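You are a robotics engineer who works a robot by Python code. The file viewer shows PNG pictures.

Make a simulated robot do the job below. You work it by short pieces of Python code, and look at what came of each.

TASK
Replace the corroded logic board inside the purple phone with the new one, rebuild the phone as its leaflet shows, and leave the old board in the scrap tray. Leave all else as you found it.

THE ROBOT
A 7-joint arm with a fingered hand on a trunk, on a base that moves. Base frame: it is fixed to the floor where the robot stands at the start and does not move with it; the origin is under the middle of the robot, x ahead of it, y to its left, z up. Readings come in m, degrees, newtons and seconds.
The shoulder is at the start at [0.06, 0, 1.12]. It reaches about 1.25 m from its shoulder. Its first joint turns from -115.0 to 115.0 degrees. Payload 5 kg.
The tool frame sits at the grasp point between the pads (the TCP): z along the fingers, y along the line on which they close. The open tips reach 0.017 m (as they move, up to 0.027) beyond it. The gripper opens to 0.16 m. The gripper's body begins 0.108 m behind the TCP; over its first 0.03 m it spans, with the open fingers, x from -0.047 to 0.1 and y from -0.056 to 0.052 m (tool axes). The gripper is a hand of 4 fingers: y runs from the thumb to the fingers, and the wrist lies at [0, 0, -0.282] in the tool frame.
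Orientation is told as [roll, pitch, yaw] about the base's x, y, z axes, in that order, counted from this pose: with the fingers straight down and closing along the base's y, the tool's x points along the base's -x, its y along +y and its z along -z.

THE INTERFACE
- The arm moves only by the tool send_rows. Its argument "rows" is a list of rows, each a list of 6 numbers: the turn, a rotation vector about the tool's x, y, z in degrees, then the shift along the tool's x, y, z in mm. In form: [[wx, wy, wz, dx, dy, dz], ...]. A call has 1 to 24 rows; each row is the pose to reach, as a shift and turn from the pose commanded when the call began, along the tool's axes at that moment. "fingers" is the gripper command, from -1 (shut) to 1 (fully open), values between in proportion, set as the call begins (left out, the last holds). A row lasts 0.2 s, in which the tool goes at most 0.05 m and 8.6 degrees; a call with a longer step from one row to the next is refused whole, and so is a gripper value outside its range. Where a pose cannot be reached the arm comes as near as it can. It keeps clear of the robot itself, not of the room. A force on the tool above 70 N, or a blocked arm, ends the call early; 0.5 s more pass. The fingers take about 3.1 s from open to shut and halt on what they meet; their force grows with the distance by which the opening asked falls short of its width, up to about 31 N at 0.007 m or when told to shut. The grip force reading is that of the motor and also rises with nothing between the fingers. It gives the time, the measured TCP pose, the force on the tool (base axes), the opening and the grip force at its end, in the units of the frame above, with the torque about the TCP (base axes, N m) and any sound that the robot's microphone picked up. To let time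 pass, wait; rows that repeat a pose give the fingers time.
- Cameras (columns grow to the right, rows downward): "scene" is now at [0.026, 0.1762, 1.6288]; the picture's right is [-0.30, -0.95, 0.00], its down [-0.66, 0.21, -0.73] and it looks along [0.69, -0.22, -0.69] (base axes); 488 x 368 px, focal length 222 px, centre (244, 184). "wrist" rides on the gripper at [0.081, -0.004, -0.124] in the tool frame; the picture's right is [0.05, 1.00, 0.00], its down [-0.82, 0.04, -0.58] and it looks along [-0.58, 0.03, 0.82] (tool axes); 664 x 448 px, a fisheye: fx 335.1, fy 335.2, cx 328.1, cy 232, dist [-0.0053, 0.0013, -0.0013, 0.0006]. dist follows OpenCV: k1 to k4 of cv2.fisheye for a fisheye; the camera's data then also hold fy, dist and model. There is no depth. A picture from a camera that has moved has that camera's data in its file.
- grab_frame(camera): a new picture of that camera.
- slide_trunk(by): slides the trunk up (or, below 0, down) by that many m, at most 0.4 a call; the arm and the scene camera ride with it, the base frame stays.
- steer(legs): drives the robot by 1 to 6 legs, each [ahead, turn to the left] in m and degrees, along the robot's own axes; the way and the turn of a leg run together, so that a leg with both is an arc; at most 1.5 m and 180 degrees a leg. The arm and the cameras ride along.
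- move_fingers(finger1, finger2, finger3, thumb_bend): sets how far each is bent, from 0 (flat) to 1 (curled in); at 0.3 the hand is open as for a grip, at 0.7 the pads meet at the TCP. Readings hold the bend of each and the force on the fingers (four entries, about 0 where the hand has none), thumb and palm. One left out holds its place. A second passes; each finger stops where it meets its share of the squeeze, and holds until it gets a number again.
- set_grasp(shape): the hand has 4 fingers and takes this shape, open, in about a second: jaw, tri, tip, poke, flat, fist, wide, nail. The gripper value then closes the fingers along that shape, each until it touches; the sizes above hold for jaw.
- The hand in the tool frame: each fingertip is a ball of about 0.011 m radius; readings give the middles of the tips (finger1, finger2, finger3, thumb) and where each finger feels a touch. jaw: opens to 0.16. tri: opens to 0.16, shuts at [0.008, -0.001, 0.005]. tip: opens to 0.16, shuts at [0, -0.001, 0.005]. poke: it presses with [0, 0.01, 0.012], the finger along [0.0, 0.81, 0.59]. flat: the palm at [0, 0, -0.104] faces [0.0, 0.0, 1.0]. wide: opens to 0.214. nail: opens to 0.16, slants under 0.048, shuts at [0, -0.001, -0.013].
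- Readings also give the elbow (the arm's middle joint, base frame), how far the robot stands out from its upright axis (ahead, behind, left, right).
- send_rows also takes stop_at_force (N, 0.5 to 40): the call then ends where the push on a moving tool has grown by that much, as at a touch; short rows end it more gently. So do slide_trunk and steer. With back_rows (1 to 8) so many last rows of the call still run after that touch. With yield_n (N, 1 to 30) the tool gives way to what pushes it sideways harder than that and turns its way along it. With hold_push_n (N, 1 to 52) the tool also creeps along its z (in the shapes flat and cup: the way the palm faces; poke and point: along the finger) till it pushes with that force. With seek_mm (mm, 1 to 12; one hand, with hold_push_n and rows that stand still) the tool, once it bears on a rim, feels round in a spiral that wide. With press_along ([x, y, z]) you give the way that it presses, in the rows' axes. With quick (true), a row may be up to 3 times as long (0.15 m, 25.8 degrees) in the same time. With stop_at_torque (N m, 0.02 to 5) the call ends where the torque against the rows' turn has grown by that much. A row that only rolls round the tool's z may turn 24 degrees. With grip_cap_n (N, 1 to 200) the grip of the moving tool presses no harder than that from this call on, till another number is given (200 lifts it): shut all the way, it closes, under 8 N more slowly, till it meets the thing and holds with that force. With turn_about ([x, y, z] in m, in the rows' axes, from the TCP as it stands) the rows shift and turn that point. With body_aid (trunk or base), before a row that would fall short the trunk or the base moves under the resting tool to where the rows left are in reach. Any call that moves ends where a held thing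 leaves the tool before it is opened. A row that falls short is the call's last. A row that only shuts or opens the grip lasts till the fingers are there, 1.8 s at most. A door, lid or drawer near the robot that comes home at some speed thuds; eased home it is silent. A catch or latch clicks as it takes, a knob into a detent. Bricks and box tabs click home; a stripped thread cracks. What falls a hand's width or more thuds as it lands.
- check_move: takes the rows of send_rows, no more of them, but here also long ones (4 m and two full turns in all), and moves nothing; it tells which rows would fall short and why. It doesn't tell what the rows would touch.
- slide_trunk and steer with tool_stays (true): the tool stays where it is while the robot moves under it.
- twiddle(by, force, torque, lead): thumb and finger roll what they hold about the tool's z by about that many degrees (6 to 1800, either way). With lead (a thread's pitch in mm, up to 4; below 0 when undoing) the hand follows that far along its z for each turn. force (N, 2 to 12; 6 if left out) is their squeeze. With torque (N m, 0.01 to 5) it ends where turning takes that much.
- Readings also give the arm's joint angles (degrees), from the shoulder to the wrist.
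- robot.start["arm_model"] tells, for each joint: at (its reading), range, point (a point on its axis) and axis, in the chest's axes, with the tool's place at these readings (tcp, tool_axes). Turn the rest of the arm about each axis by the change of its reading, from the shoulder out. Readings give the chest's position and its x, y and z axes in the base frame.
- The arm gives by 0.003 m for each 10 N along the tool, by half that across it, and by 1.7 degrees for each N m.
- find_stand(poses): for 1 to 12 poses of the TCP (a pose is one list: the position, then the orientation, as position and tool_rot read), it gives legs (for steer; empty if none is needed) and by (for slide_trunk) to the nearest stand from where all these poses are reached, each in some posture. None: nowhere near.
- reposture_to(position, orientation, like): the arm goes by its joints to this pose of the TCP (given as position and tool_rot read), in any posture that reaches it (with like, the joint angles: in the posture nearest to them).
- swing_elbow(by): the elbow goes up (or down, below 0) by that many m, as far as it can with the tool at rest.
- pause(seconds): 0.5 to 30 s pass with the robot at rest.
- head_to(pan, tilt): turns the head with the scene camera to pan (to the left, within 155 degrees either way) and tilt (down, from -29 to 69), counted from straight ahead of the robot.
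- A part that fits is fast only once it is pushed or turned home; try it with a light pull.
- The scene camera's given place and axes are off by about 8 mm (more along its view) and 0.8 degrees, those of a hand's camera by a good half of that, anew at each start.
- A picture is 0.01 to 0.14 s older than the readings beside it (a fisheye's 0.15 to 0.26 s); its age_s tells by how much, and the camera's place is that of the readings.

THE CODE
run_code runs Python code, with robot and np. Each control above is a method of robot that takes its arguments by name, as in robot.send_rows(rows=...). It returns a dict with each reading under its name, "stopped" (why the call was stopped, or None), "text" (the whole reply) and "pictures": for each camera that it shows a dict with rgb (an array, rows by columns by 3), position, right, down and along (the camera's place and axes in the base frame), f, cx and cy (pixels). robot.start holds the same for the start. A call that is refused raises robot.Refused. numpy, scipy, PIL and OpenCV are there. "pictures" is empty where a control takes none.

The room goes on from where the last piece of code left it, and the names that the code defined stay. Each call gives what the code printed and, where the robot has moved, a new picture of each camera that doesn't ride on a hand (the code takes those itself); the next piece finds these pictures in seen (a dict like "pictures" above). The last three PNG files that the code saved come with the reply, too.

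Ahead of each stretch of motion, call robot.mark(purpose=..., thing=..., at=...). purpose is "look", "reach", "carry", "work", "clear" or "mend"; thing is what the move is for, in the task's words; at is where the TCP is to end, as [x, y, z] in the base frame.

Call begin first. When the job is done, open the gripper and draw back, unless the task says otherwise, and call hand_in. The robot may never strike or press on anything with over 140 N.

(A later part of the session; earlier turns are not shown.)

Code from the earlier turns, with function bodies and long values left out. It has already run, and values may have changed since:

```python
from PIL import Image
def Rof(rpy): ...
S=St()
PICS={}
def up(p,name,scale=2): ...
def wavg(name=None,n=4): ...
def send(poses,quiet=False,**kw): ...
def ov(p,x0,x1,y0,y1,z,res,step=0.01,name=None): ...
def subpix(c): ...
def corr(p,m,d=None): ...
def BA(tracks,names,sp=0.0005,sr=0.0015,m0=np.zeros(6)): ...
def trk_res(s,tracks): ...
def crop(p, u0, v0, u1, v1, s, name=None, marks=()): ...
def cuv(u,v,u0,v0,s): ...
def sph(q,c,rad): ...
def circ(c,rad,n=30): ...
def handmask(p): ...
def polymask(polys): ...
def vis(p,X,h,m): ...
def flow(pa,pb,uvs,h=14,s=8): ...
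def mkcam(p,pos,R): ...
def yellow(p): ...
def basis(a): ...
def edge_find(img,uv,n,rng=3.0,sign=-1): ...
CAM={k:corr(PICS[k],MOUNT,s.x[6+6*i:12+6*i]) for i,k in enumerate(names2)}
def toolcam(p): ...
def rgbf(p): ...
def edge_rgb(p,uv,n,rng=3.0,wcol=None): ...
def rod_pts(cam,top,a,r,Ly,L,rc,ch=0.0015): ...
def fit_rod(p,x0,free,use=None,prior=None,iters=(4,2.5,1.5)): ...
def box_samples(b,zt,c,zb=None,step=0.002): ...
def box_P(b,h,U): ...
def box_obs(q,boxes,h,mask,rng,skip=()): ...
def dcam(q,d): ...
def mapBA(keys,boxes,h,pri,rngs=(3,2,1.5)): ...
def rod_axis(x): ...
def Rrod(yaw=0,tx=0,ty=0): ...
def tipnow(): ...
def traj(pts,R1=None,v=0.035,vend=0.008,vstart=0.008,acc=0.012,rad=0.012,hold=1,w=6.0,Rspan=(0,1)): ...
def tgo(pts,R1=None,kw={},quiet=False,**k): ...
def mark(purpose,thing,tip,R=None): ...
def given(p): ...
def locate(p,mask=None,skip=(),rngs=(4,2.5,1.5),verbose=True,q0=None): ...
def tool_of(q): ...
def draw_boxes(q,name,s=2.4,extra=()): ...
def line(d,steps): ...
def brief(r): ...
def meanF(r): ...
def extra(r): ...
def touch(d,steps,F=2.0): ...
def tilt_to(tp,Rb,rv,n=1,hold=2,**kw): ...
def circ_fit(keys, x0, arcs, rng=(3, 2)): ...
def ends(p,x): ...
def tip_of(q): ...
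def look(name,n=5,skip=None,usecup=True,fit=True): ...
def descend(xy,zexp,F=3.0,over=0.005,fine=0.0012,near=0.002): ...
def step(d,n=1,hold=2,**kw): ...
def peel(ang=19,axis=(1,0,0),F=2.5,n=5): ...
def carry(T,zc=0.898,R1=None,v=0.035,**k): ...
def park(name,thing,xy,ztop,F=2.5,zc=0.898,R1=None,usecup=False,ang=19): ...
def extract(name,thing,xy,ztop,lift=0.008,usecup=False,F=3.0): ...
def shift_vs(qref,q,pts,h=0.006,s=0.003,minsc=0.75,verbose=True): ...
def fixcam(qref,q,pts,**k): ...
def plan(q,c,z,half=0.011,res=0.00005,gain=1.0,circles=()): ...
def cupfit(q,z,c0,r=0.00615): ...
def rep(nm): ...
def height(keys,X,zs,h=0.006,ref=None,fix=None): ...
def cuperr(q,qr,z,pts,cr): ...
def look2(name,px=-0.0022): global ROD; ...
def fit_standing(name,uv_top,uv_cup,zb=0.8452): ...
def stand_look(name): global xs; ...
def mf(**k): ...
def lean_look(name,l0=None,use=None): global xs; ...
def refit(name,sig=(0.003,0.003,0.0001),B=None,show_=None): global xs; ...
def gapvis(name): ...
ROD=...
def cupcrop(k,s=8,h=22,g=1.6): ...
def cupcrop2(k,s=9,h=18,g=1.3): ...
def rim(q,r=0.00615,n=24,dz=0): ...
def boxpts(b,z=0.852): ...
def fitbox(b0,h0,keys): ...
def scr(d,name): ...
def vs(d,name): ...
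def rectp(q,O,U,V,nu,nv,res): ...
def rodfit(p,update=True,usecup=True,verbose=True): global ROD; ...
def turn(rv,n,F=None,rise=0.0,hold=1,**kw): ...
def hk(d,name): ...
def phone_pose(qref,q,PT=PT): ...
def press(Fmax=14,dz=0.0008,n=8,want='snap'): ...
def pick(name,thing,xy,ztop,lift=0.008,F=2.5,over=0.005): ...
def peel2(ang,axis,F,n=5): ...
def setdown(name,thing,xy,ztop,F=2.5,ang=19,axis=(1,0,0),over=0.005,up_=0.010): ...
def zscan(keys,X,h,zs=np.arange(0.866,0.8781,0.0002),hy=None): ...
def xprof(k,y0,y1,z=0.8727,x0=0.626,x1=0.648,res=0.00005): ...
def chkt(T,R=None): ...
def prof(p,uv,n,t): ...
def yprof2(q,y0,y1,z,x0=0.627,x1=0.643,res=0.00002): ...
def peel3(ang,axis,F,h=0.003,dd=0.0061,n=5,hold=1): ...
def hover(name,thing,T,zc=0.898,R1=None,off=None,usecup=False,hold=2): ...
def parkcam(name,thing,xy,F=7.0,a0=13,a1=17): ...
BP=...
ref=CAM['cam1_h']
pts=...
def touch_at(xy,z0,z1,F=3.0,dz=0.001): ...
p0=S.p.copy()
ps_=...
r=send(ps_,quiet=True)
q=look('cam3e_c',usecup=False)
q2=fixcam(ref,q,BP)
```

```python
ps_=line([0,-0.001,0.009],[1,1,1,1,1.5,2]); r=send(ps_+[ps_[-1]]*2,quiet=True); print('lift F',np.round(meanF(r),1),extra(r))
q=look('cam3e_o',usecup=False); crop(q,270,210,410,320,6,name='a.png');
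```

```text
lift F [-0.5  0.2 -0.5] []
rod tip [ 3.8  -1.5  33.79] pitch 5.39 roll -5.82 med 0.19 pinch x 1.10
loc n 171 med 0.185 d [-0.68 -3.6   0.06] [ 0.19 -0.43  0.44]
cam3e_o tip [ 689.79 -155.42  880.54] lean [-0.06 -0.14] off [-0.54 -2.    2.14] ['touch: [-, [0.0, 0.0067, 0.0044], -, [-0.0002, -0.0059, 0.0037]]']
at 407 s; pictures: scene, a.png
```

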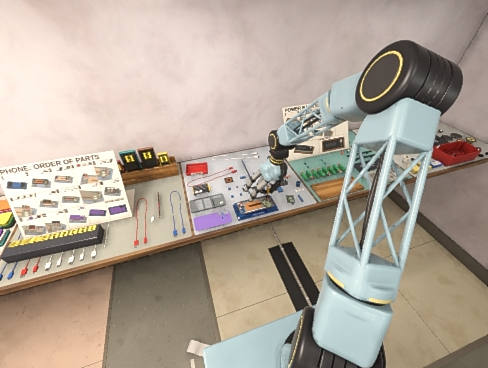

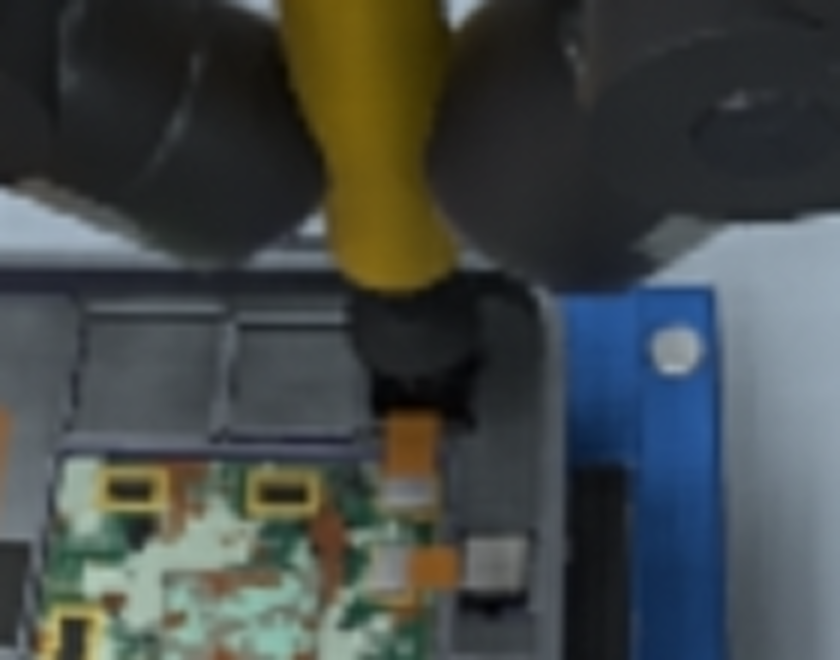

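```python
keys=['cam1_h','cam1_p','coax4_h','coax_h2','cam3_h','bat_o','cam3e_o']
for k in keys: print(k,np.round(CAM[k]['position'],3))
ims=[ov(CAM[k],0.640,0.705,-0.172,-0.140,0.8725,0.00008,step=0.005) for k in ['cam1_h','cam1_p','coax4_h','cam3_h']]
Image.fromarray(np.clip(np.hstack(ims)*1.3,0,255).astype(np.uint8)).save('a.png')
ims=[ov(CAM[k],0.640,0.705,-0.172,-0.140,0.8725,0.00008,step=0.005) for k in ['coax_h2','bat_o','cam2_p','cam3e_o']]
Image.fromarray(np.clip(np.hstack(ims)*1.3,0,255).astype(np.uint8)).save('b.png')
```

```text
cam1_h [ 0.588 -0.147  1.043]
cam1_p [ 0.655 -0.217  0.978]
coax4_h [ 0.596 -0.098  1.058]
coax_h2 [ 0.536 -0.101  1.039]
cam3_h [ 0.592 -0.173  1.04 ]
bat_o [ 0.568 -0.098  1.043]
cam3e_o [ 0.59  -0.175  1.039]
at 407 s; pictures: a.png, b.png
```

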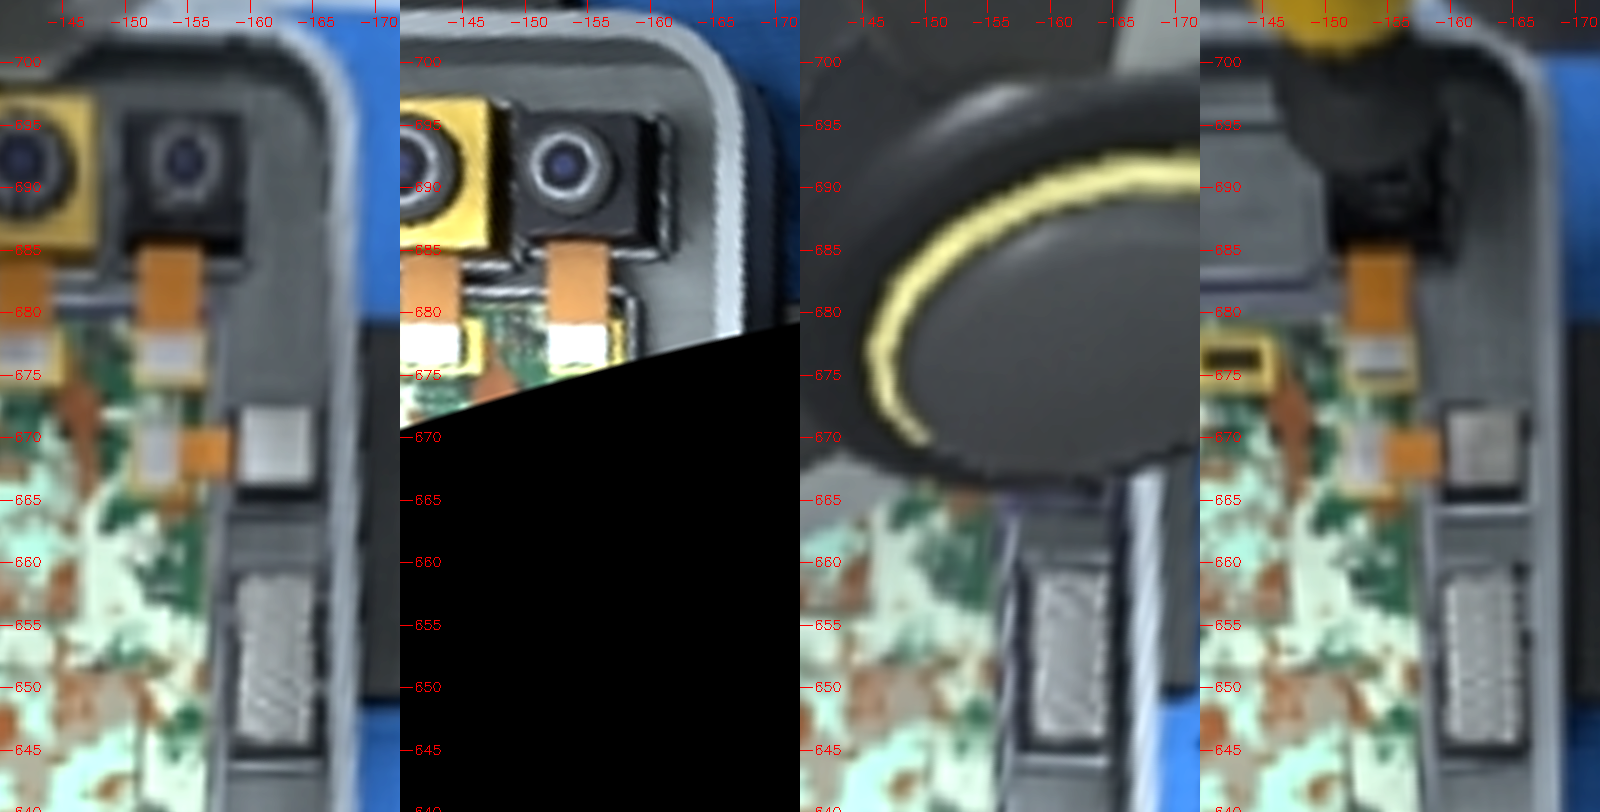

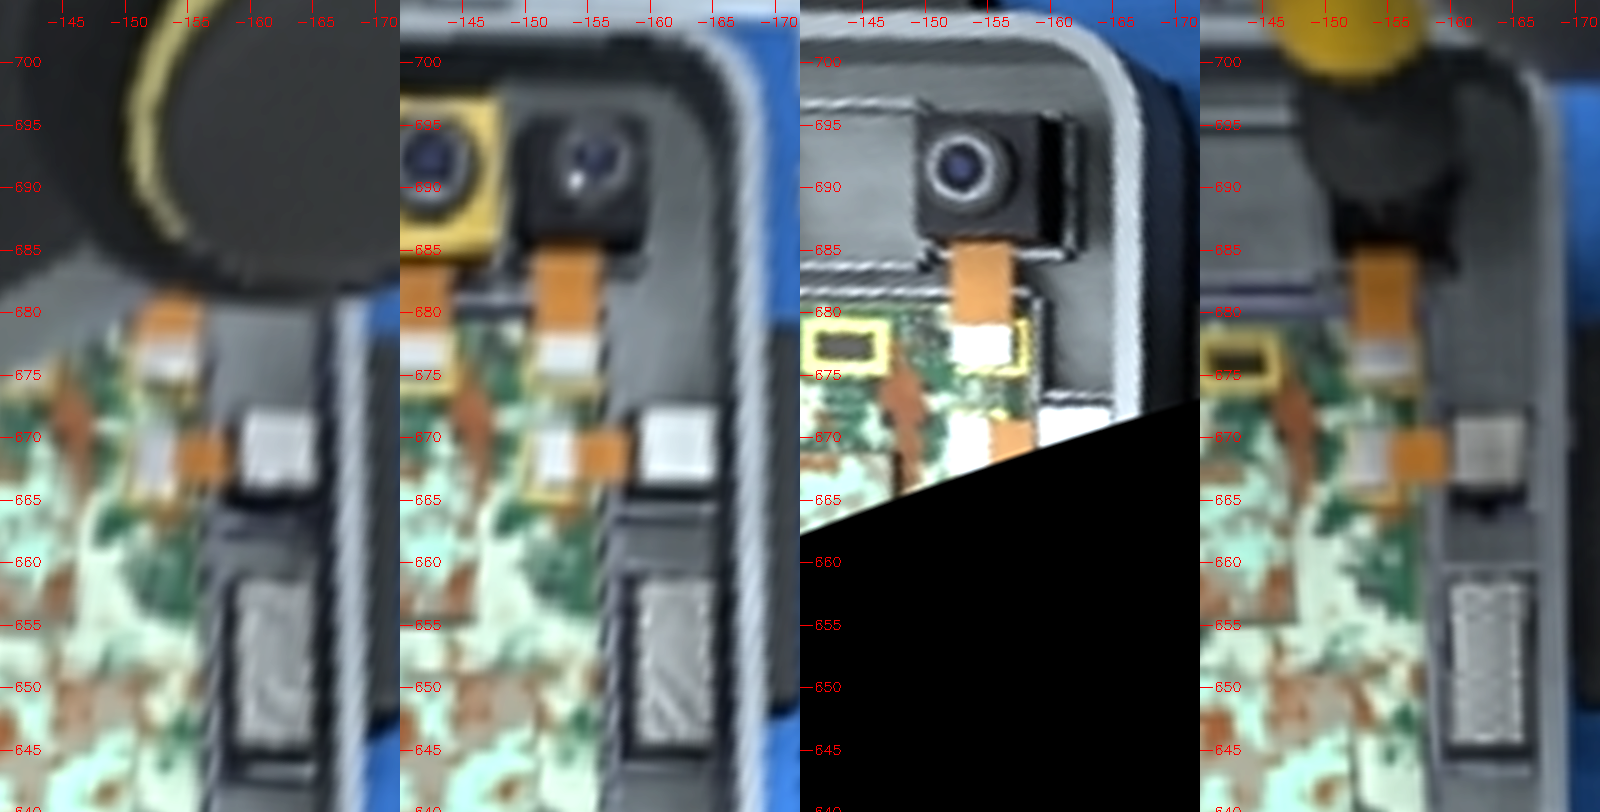

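```python
for pose,kw,r in S.log[:22]:
    print(r.get('clock'),kw,r['position'],r['tool_rot'],r['width'],r['finger_force'],r['force'],str(r['stopped'])[:16])
print(robot.start.keys()); print(robot.start['text'][:1500])
up(PICS['l1'],'a.png',2); up(PICS['l6'],'b.png',2)
```

```text
2.7 {} [0.7375, 0.7006, 0.9987] [-0.2, -27.7, -0.1] 0.1601 0.2 [-0.4, -0.4, 0.8] None
4.2 {} [0.7848, 0.7453, 1.0073] [0.0, -27.3, 0.1] 0.1601 0.1 [-0.6, 0.4, -0.1] None
6.1 {} [0.84, 0.5715, 1.028] [-0.1, -26.0, 0.0] 0.1601 0.0 [0.5, -0.4, 0.2] None
9.3 {} [0.6986, 0.0613, 1.0013] [0.2, 10.0, -0.2] 0.1601 0.0 [-0.9, -0.4, -0.1] None
10.8 {} [0.6992, -0.102, 0.9629] [0.1, 10.0, -0.2] 0.1601 0.0 [-0.1, 0.5, 0.1] None
12.5 {} [0.699, -0.3008, 0.9713] [0.3, 0.1, 0.0] 0.1601 0.1 [0.2, -0.3, -0.5] None
15.2 {'fingers': -0.5} [0.7467, -0.3467, 0.9206] [0.2, 0.2, -0.1] 0.0718 0.1 [0.3, 0.4, 0.1] None
17.5 {'fingers': -0.62} [0.7472, -0.3464, 0.8797] [0.2, 0.2, -0.1] 0.0299 0.0 [0.0, -0.4, -0.4] None
18.9 {'fingers': -1} [0.7486, -0.3481, 0.8812] [0.2, 0.1, -0.1] 0.0059 30.9 [0.4, -0.5, -0.1] None
20.9 {'fingers': -0.75} [0.7448, -0.3478, 0.882] [0.2, 0.1, -0.1] 0.021 0.0 [0.2, -0.1, 0.3] None
22.8 {'fingers': -1} [0.7449, -0.3477, 0.882] [0.3, 0.1, -0.1] 0.0083 30.9 [0.8, 0.3, 0.1] None
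24.7 {} [0.7441, -0.3469, 0.9226] [0.2, 0.1, -0.1] 0.0083 30.7 [-0.6, 0.3, 1.0] None
27.5 {} [0.6679, -0.0888, 0.9262] [4.8, 0.1, -0.3] 0.0084 30.7 [0.8, 0.5, -0.1] None
30.7 {'stop_at_force': 3.0} [0.6689, -0.0879, 0.9126] [4.8, 0.1, -0.3] 0.0085 30.9 [0.1, 0.2, 1.3] stopped in row 1
32.0 {} [0.669, -0.0879, 0.9125] [4.8, 0.1, -0.3] 0.0085 31.2 [0.2, -1.1, 2.4] None
33.1 {} [0.669, -0.0878, 0.913] [4.8, 0.1, -0.3] 0.0085 30.5 [-0.2, -0.4, -4.3] None
33.9 {} [0.6686, -0.0894, 0.9147] [4.8, 0.0, -0.3] 0.0085 30.9 [0.4, -0.7, 0.7] None
36.4 {} [0.6552, 0.1157, 0.9004] [4.7, 0.1, -0.3] 0.008 31.3 [0.3, -0.1, -0.3] None
39.0 {'stop_at_force': 2.5} [0.6579, 0.1176, 0.8882] [4.7, 0.1, -0.3] 0.008 30.8 [0.1, -0.7, 1.3] stopped in row 1
39.6 {} [0.6578, 0.1173, 0.888] [4.8, 0.0, -0.3] 0.008 30.8 [-0.4, 0.1, 5.2] None
40.7 {} [0.6591, 0.1172, 0.8924] [4.8, 0.1, -0.3] 0.0079 30.6 [0.5, 0.6, 0.1] None
41.4 {} [0.6582, 0.1161, 0.889] [4.8, 0.1, -0.3] 0.0079 31.2 [0.3, -0.2, 0.3] None
dict_keys(['stopped', 'text', 'clock', 'position', 'tool_rot', 'force', 'ft_torque', 'width', 'finger_force', 'shape', 'bend', 'finger forces', 'fingertips', 'joint angles', 'elbow', 'trunk travel left (down, up)', 'robot x, y, heading', 'stands out', 'chest position', 'chest axes', 'head pan, tilt', 'pictures', 'arm_model'])
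clock: 0.0
position: [0.564, 0.3012, 1.075]
tool_rot: [0.0, 0.0, -0.1]
force: [0.0, 0.5, -0.2]
ft_torque: [0.02, -0.03, 0.01]
width: 0.1601
finger_force: 0.1
shape: jaw
bend: [0.3, 0.3, 0.3, 0.3]
finger forces: [0.0, 0.1, 0.1, 0.0, 0.1, 0.1]
fingertips: [[0.0305, 0.0898, 0.0071], [0.0, 0.0899, 0.0071], [-0.0302, 0.09, 0.0073], [0.0003, -0.0922, 0.0032]]
joint angles: [-7.8, 18.4, 27.7, 108.4, -10.2, 55.7, -49.9]
elbow: [0.2498, 0.0448, 1.58]
trunk travel left (down, up): [-0.475, 0.515]
robot x, y, heading: [0.0035, -0.001, -0.2]
stands out: [0.631, 0.31, 0.404, 0.35]
chest position: [-0.0002, -0.0002, 1.1198]
chest axes: [[1.0, 0.0, -0.0001], [0.0, 1.0, -0.0002], [0.0001, 0.0002, 1.0]]
head pan, tilt: [-17.7, 43.5]
at 407 s; pictures: a.png, b.png
```

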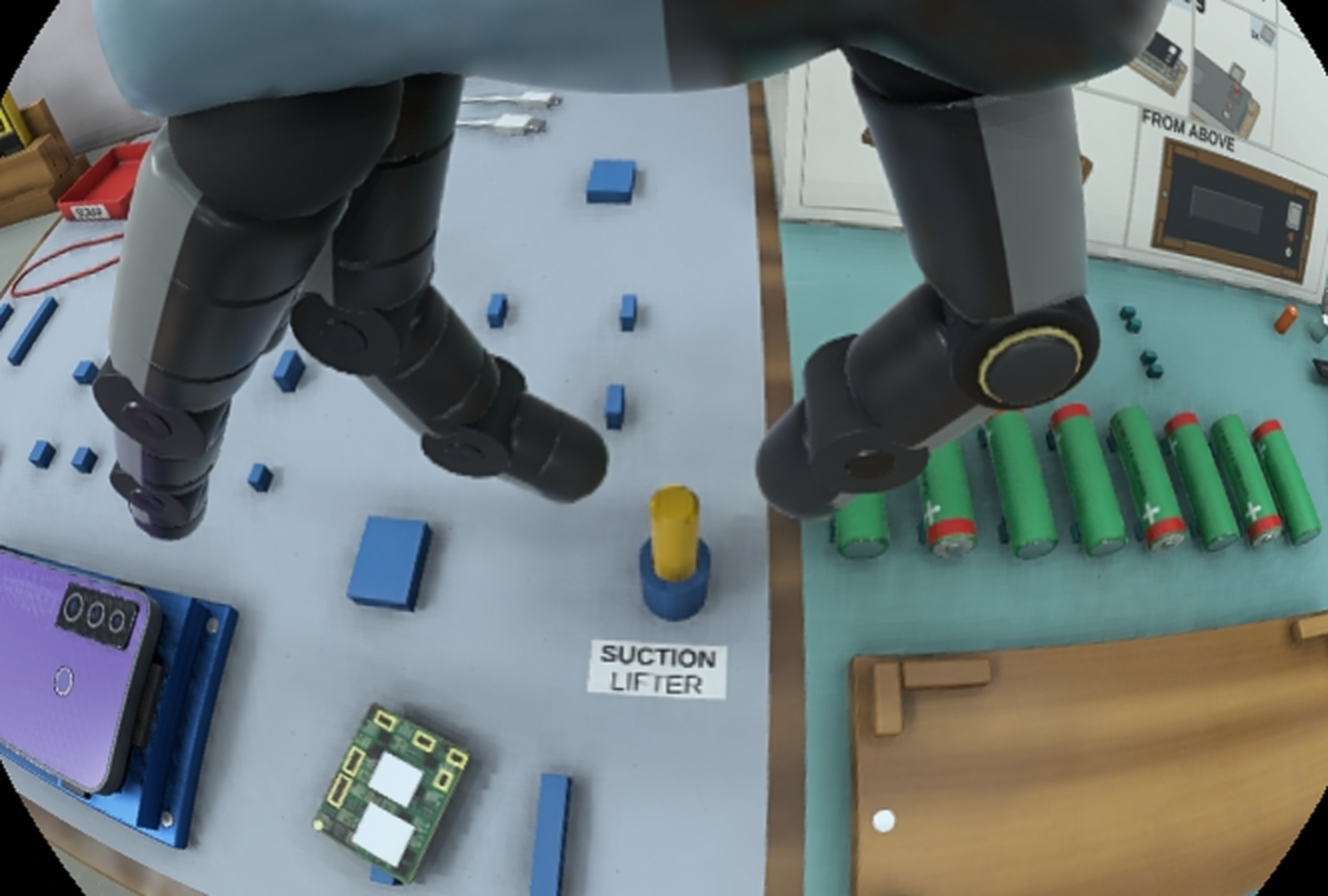

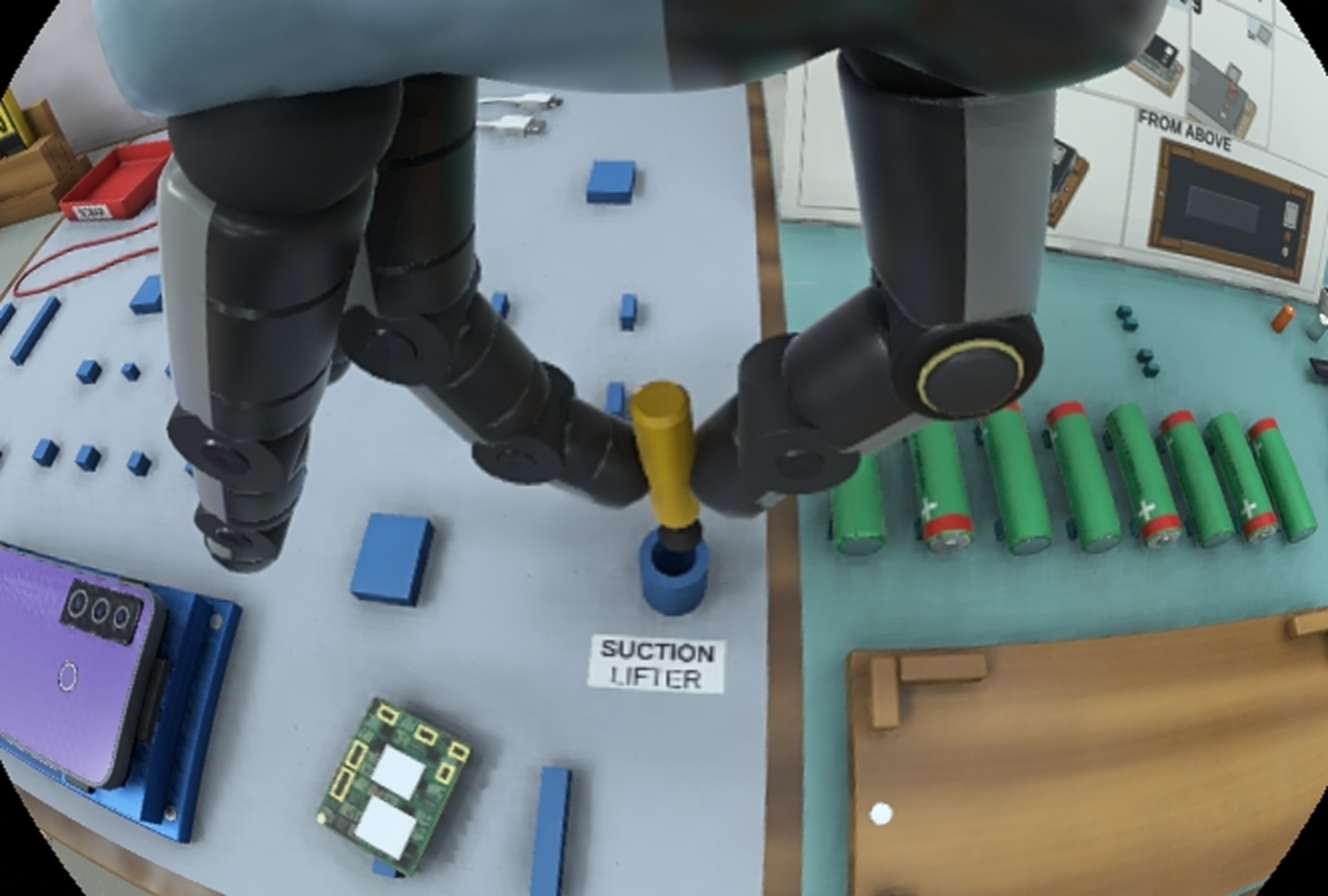

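```python
S.off=np.array([-0.0008,0.0002,0.0018]); R1=Rrod()
T=np.array([0.7407,-0.3475,0.8745])
mark('carry','suction lifter',[0.7407,-0.3475,0.853],R1)
r=carry(T,0.886,R1,hold=3)
q=look('tube_h',usecup=False)
a=plan(q,T,0.869,half=0.016,res=0.00005,gain=1.3,circles=[(T,0.0069),(q['tipw'],0.0005)])
Image.fromarray(a).save('a.png'); up(q,'b.png',2)
```

```text
rod tip [ 3.7  -1.29 33.8 ] pitch 5.17 roll -5.53 med 0.17 pinch x 1.10
loc n 202 med 0.124 d [1.18 0.88 0.52] [-0.19 -0.18  0.05]
tube_h tip [ 742.15 -345.65  875.76] lean [0.48 0.36] off [0.55 1.84 3.04] ['touch: [-, [-0.0002, 0.0056, 0.005], -, [-0.0003, -0.0058, 0.0042]]']
at 409 s; pictures: scene, a.png, b.png
```

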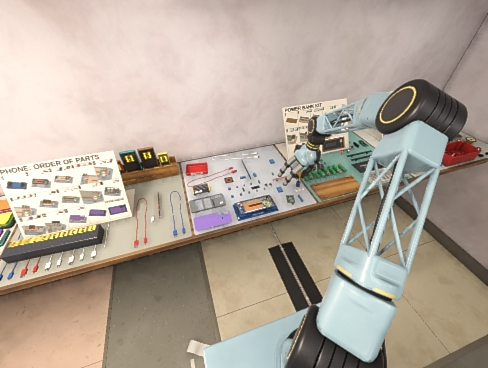

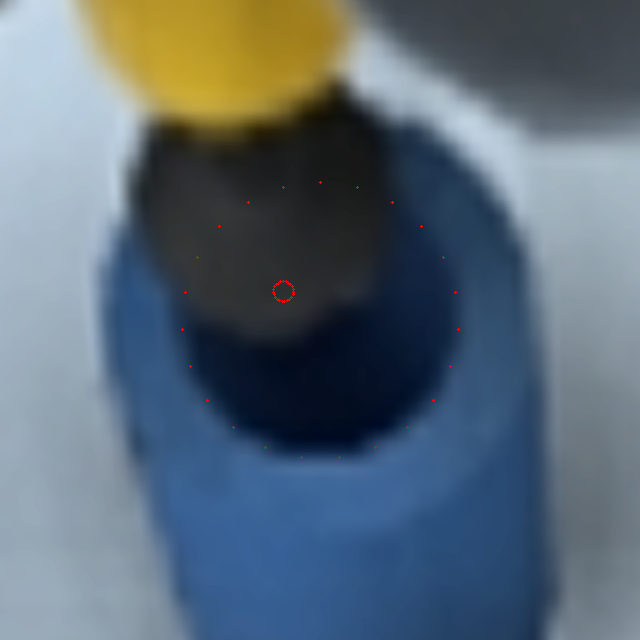

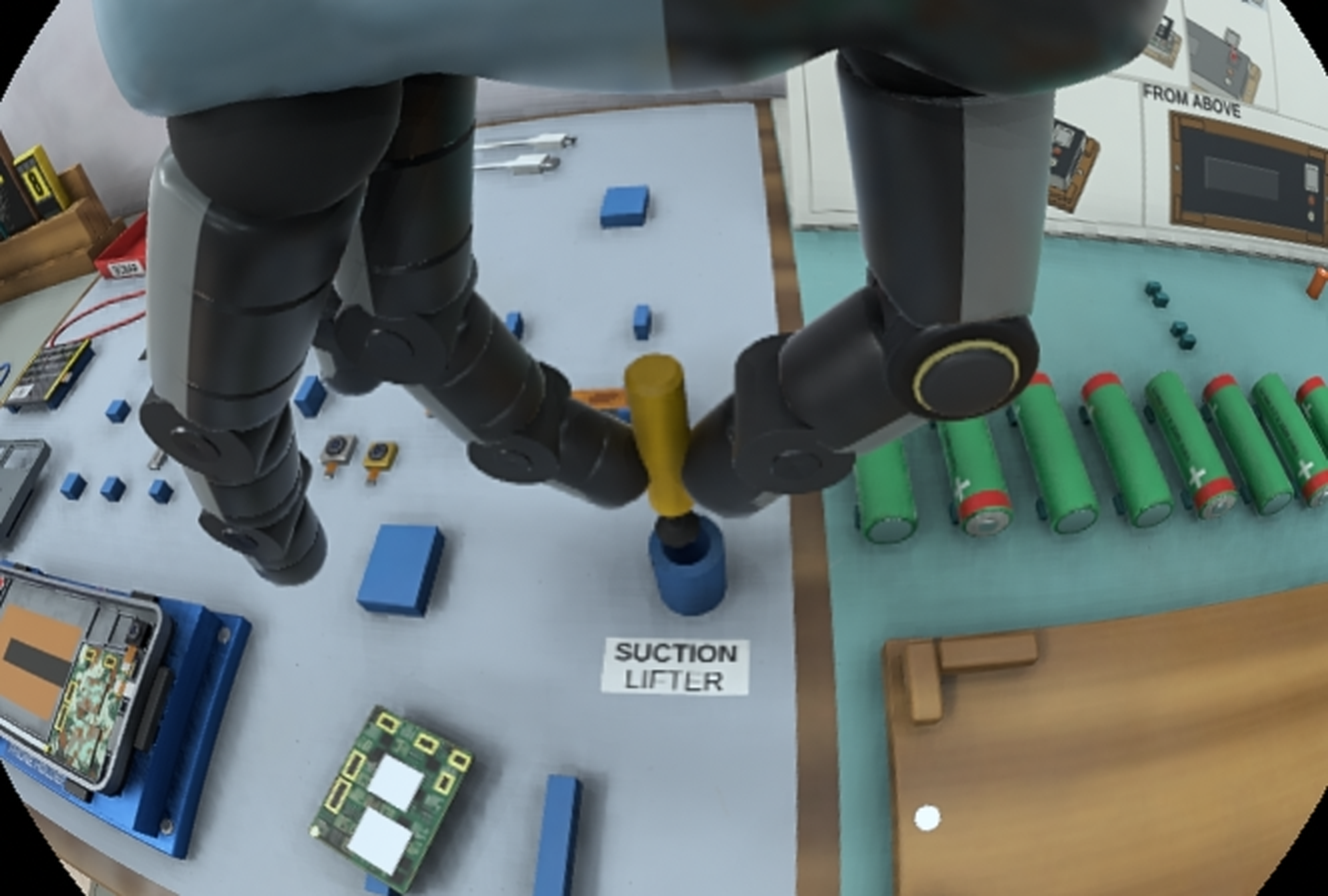

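```python
r=descend((0.7404,-0.3478),0.867,F=2.5,over=0.0125,fine=0.002,near=0.004)
q=look('tube_c',usecup=False)
a=plan(q,T,0.869,half=0.016,res=0.00005,gain=1.3,circles=[(T,0.0069),(q['tipw'],0.0005)])
Image.fromarray(a).save('a.png')
```

```text
descend: stopped in row 4:  of 11 tip [ 739.9 -349.6  866.9] F [0.7, -0.1, 1.1] 31.0 []
rod tip [ 3.89 -1.46 33.78] pitch 5.52 roll -5.96 med 0.16 pinch x 1.12
loc n 210 med 0.095 d [0.05 0.24 0.34] [-0.13 -0.18  0.18]
tube_c tip [ 740.75 -348.91  868.74] lean [ 0.19 -0.07] off [1.08 0.9  1.81] ['touch: [-, [-0.0002, 0.0055, 0.0054], -, [-0.0005, -0.0059, 0.0033]]']
at 411 s; pictures: scene, a.png
```

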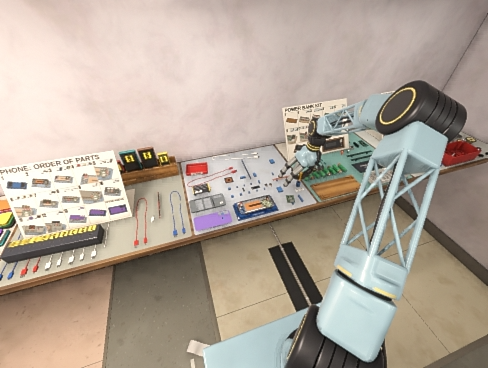

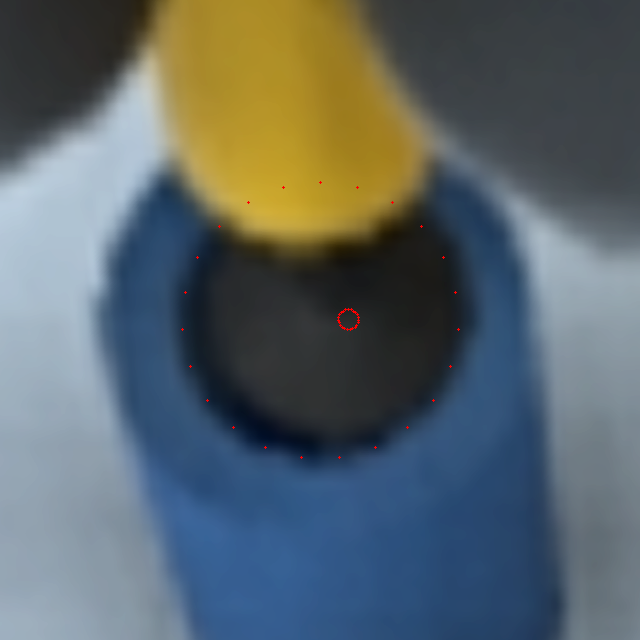

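```python
p0=S.p.copy()
ps_=[(p0+d,S.R) for d in ([-0.0002,0.0008,0],[-0.0004,0.0016,-0.0003],[-0.0004,0.0018,-0.001],[-0.0004,0.0016,-0.003],[-0.0004,0.0014,-0.006],[-0.0004,0.0014,-0.009],[-0.0004,0.0014,-0.0115],[-0.0004,0.0014,-0.013])]
r=send(ps_,stop_at_force=3.5,quiet=True); print(r['stopped'],r['force'],tipnow())
q=look('tube_i',usecup=False); crop(q,250,170,430,330,5,name='a.png');
```

```text
None [0.7, -0.4, 0.2] [ 0.7393 -0.3484  0.8539]
rod tip [ 5.41 -1.69 33.74] pitch 10.60 roll -6.85 med 0.19 pinch x 0.09
loc n 232 med 0.122 d [-0.11  1.24  0.92] [-0.09 -0.1   0.14]
tube_i tip [ 738.2  -347.91  856.37] lean [-4.81 -0.92] off [0.45 0.72 2.57] ['touch: [-, [-0.0001, 0.0057, 0.0049], -, [-0.0001, -0.0063, 0.0043]]']
at 413 s; pictures: scene, a.png
```

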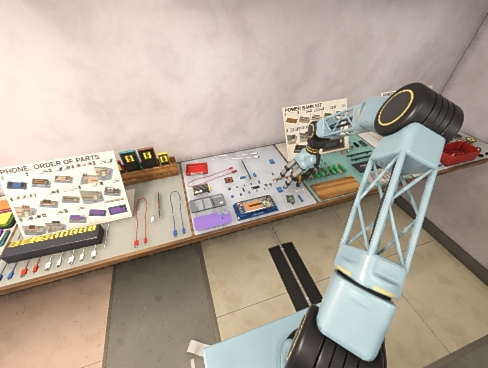

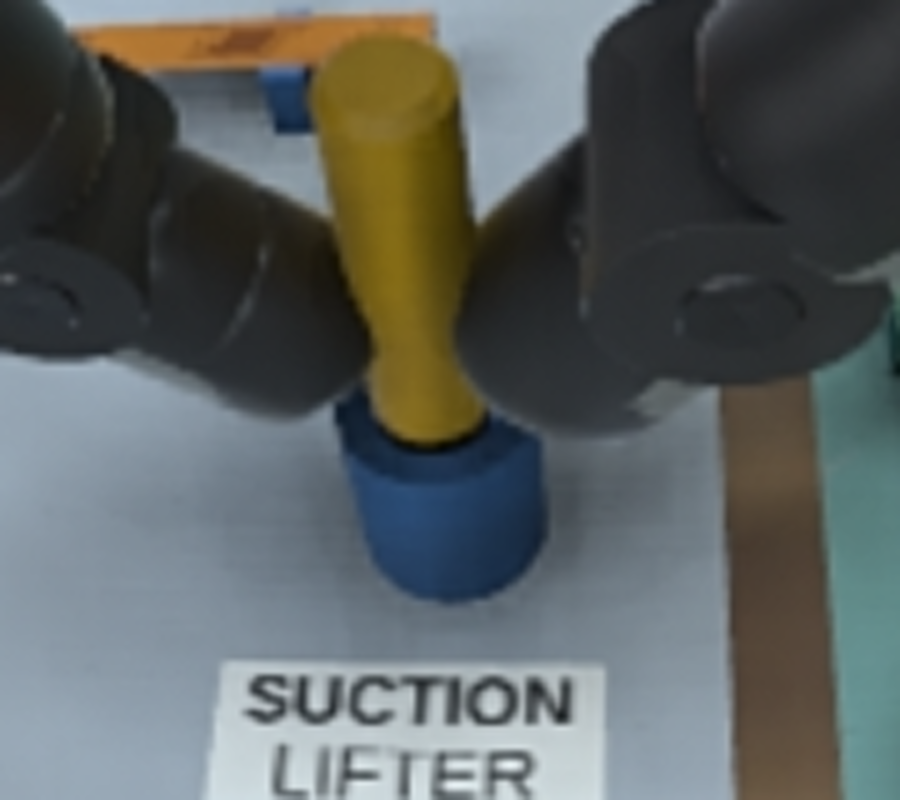

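```python
robot.mark(purpose='clear',thing='suction lifter',at=[0.742,-0.347,0.93])
p0=S.p.copy()
r=send([(p0,S.R)]*2+[(p0+[0,0,z],S.R) for z in (0.003,0.012,0.026,0.040,0.046)],fingers=-0.7,quiet=True); print(r['position'],r['width'],extra(r))
LIFT=dict(tip=S.tip.copy(),ax=S.ax.copy(),ROD=ROD.copy(),p=p0,R=S.R.copy())
p=wavg('tube_o',3); up(p,'b.png',2)
robot.mark(purpose='reach',thing='black rear camera',at=[0.691,-0.155,0.895])
r=robot.set_grasp(shape='nail'); print(r['text'])
p=wavg('nail_open',3); up(p,'a.png',2)
```

```text
[0.7411, -0.3497, 0.9348] 0.0238 []
clock: 416.4
position: [0.7412, -0.3485, 0.9353]
tool_rot: [5.9, -5.5, -0.3]
force: [-0.5, -0.4, 0.1]
ft_torque: [-0.01, -0.01, 0.04]
width: 0.1596
finger_force: 0.0
shape: nail
bend: [0.01, 0.31, 0.01, 0.31]
finger forces: [0.0, 0.0, 0.0, 0.0, 0.0, 0.0]
fingertips: [[0.0299, 0.1253, -0.0148], [0.0005, 0.0892, 0.0069], [-0.0298, 0.1251, -0.0143], [-0.0011, -0.0906, 0.0049]]
joint angles: [52.1, 46.7, 34.4, 85.9, -21.0, 52.5, -104.6]
elbow: [0.3163, -0.289, 1.4333]
trunk travel left (down, up): [-0.475, 0.515]
robot x, y, heading: [0.0019, 0.0006, -0.1]
stands out: [0.78, 0.31, 0.35, 0.458]
chest position: [0.0016, 0.0013, 1.1207]
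chest axes: [[1.0, 0.0, -0.0001], [0.0, 1.0, 0.0001], [0.0001, -0.0001, 1.0]]
head pan, tilt: [-17.7, 43.5]
at 416 s; pictures: scene, b.png, a.png
```

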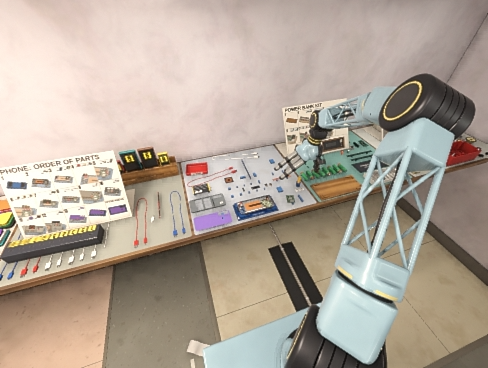

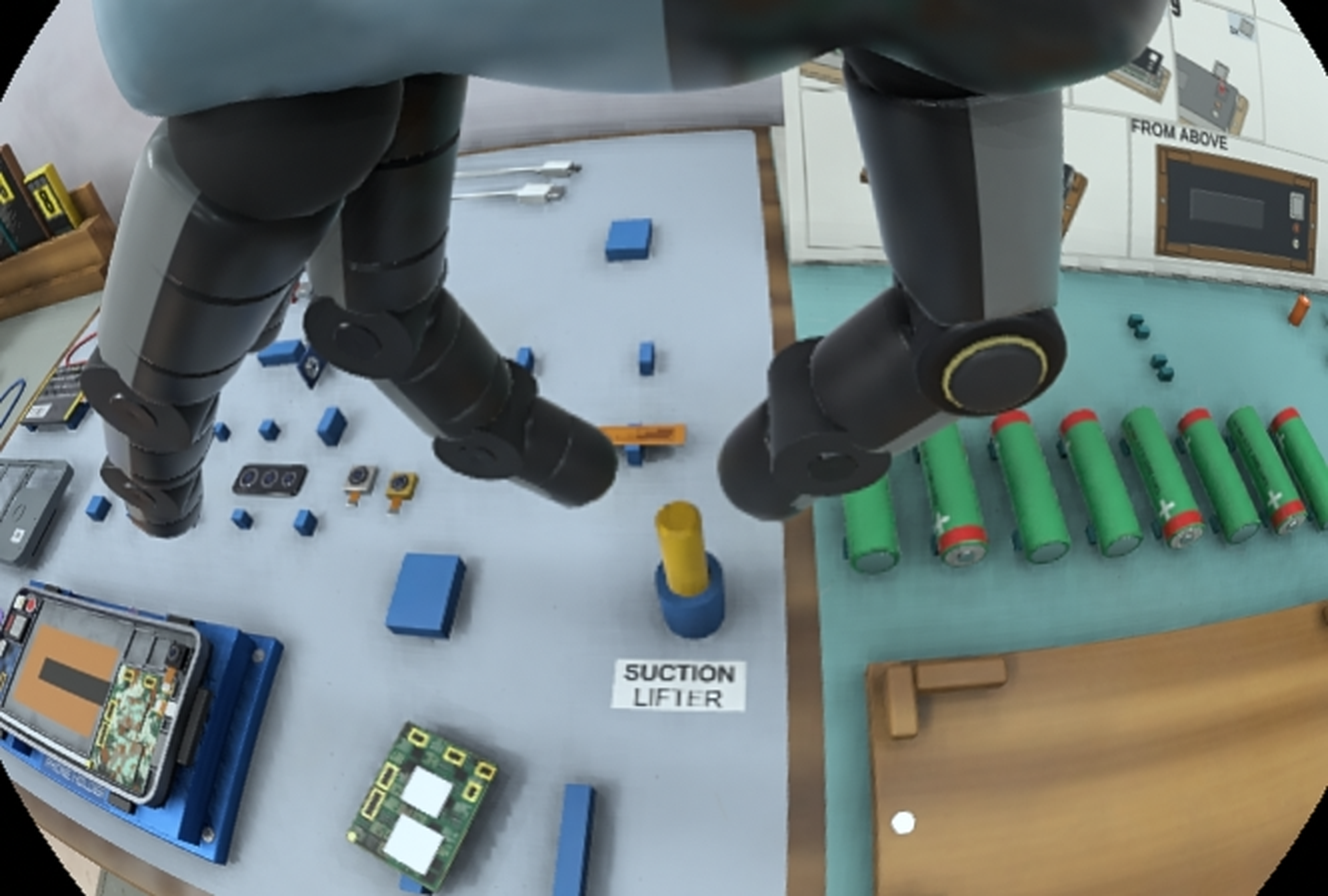

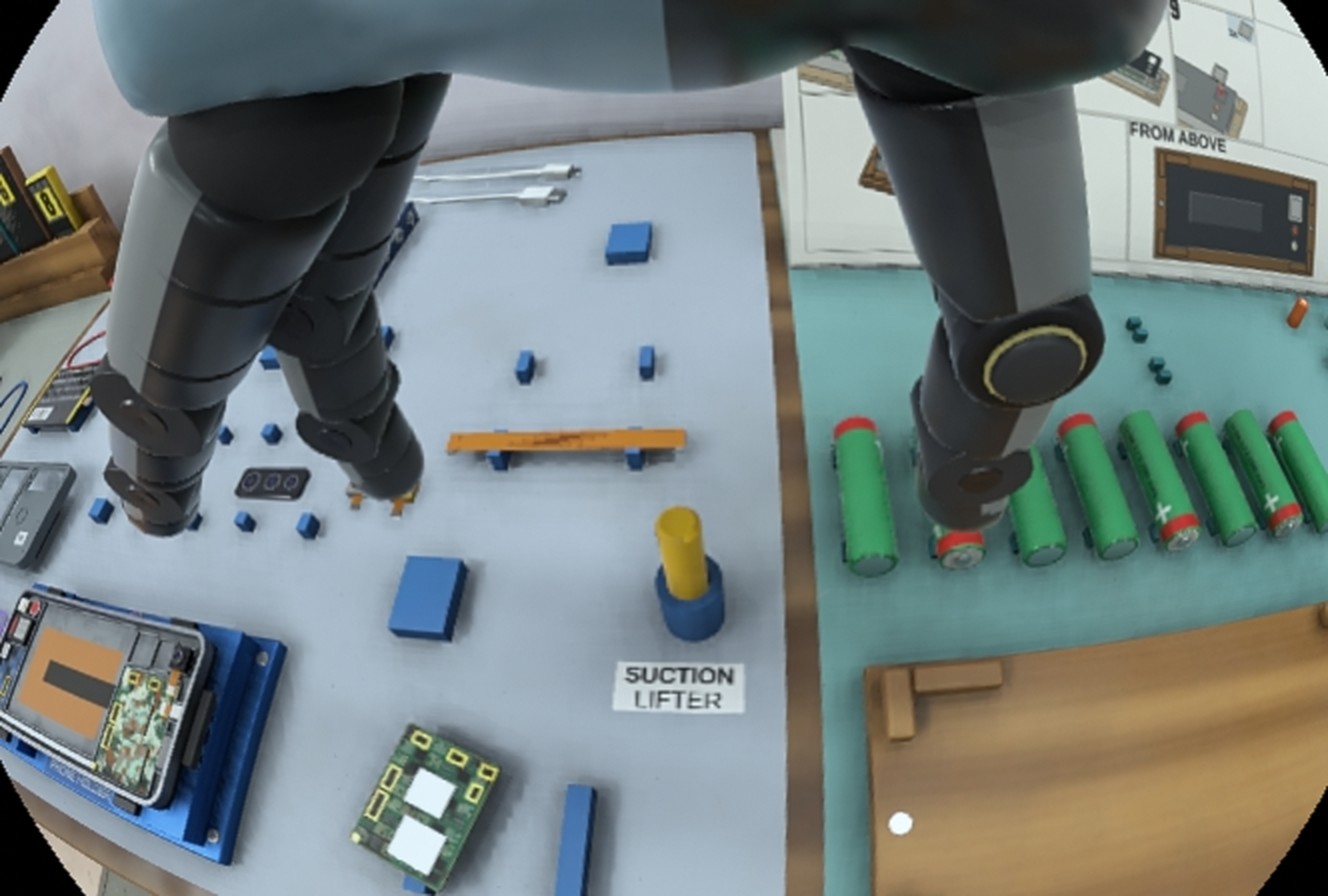

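```python
S.tip=np.zeros(3); S.ax=np.array([0,0,1.]); Rz=Rof([0,0,0])
S.off=np.array([-0.001,-0.002,0.002])
r=tgo([[0.712,-0.30,0.945],[0.692,-0.19,0.925],np.array([0.691,-0.1547,0.905])-S.off],Rz,kw=dict(fingers=-0.76),hold=3,quiet=True,rad=0.03)
print(r['text'])
q=look('n1',fit=False); up(q,'a.png',2); crop(q,240,170,440,320,6,name='b.png');
```

```text
clock: 419.3
position: [0.693, -0.152, 0.9057]
tool_rot: [-0.1, 0.1, -0.1]
force: [-0.9, -0.6, -0.1]
mean force: [0.05, 0.08, -0.07]
ft_torque: [-0.03, 0.04, 0.03]
width: 0.0234
finger_force: 2.8
shape: nail
bend: [0.01, 0.7, 0.01, 0.54]
finger forces: [0.0, 0.1, 0.1, 0.0, 0.1, 0.1]
fingertips: [[0.0299, 0.1253, -0.0148], [0.0003, 0.0216, -0.0124], [-0.0298, 0.1251, -0.0143], [-0.0007, -0.0256, -0.0138]]
joint angles: [35.6, 37.9, 29.2, 104.7, -25.7, 44.2, -82.6]
elbow: [0.347, -0.1778, 1.4913]
joints allow a turn about the tool's z of: [320.0, -120.0]
trunk travel left (down, up): [-0.475, 0.515]
robot x, y, heading: [0.0019, 0.0007, -0.1]
stands out: [0.753, 0.31, 0.35, 0.35]
chest position: [0.0016, 0.0015, 1.1207]
chest axes: [[1.0, 0.0001, -0.0001], [-0.0001, 1.0, 0.0], [0.0001, 0.0, 1.0]]
head pan, tilt: [-17.7, 43.5]
loc n 142 med 0.176 d [-0.82 -3.28  1.16] [ 0.08 -0.08  0.33]
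n1 tip [ 692.65 -154.    906.49] lean [-0.06  0.01] off [ 0.65 -1.3   3.49] []
at 419 s; pictures: scene, a.png, b.png
```

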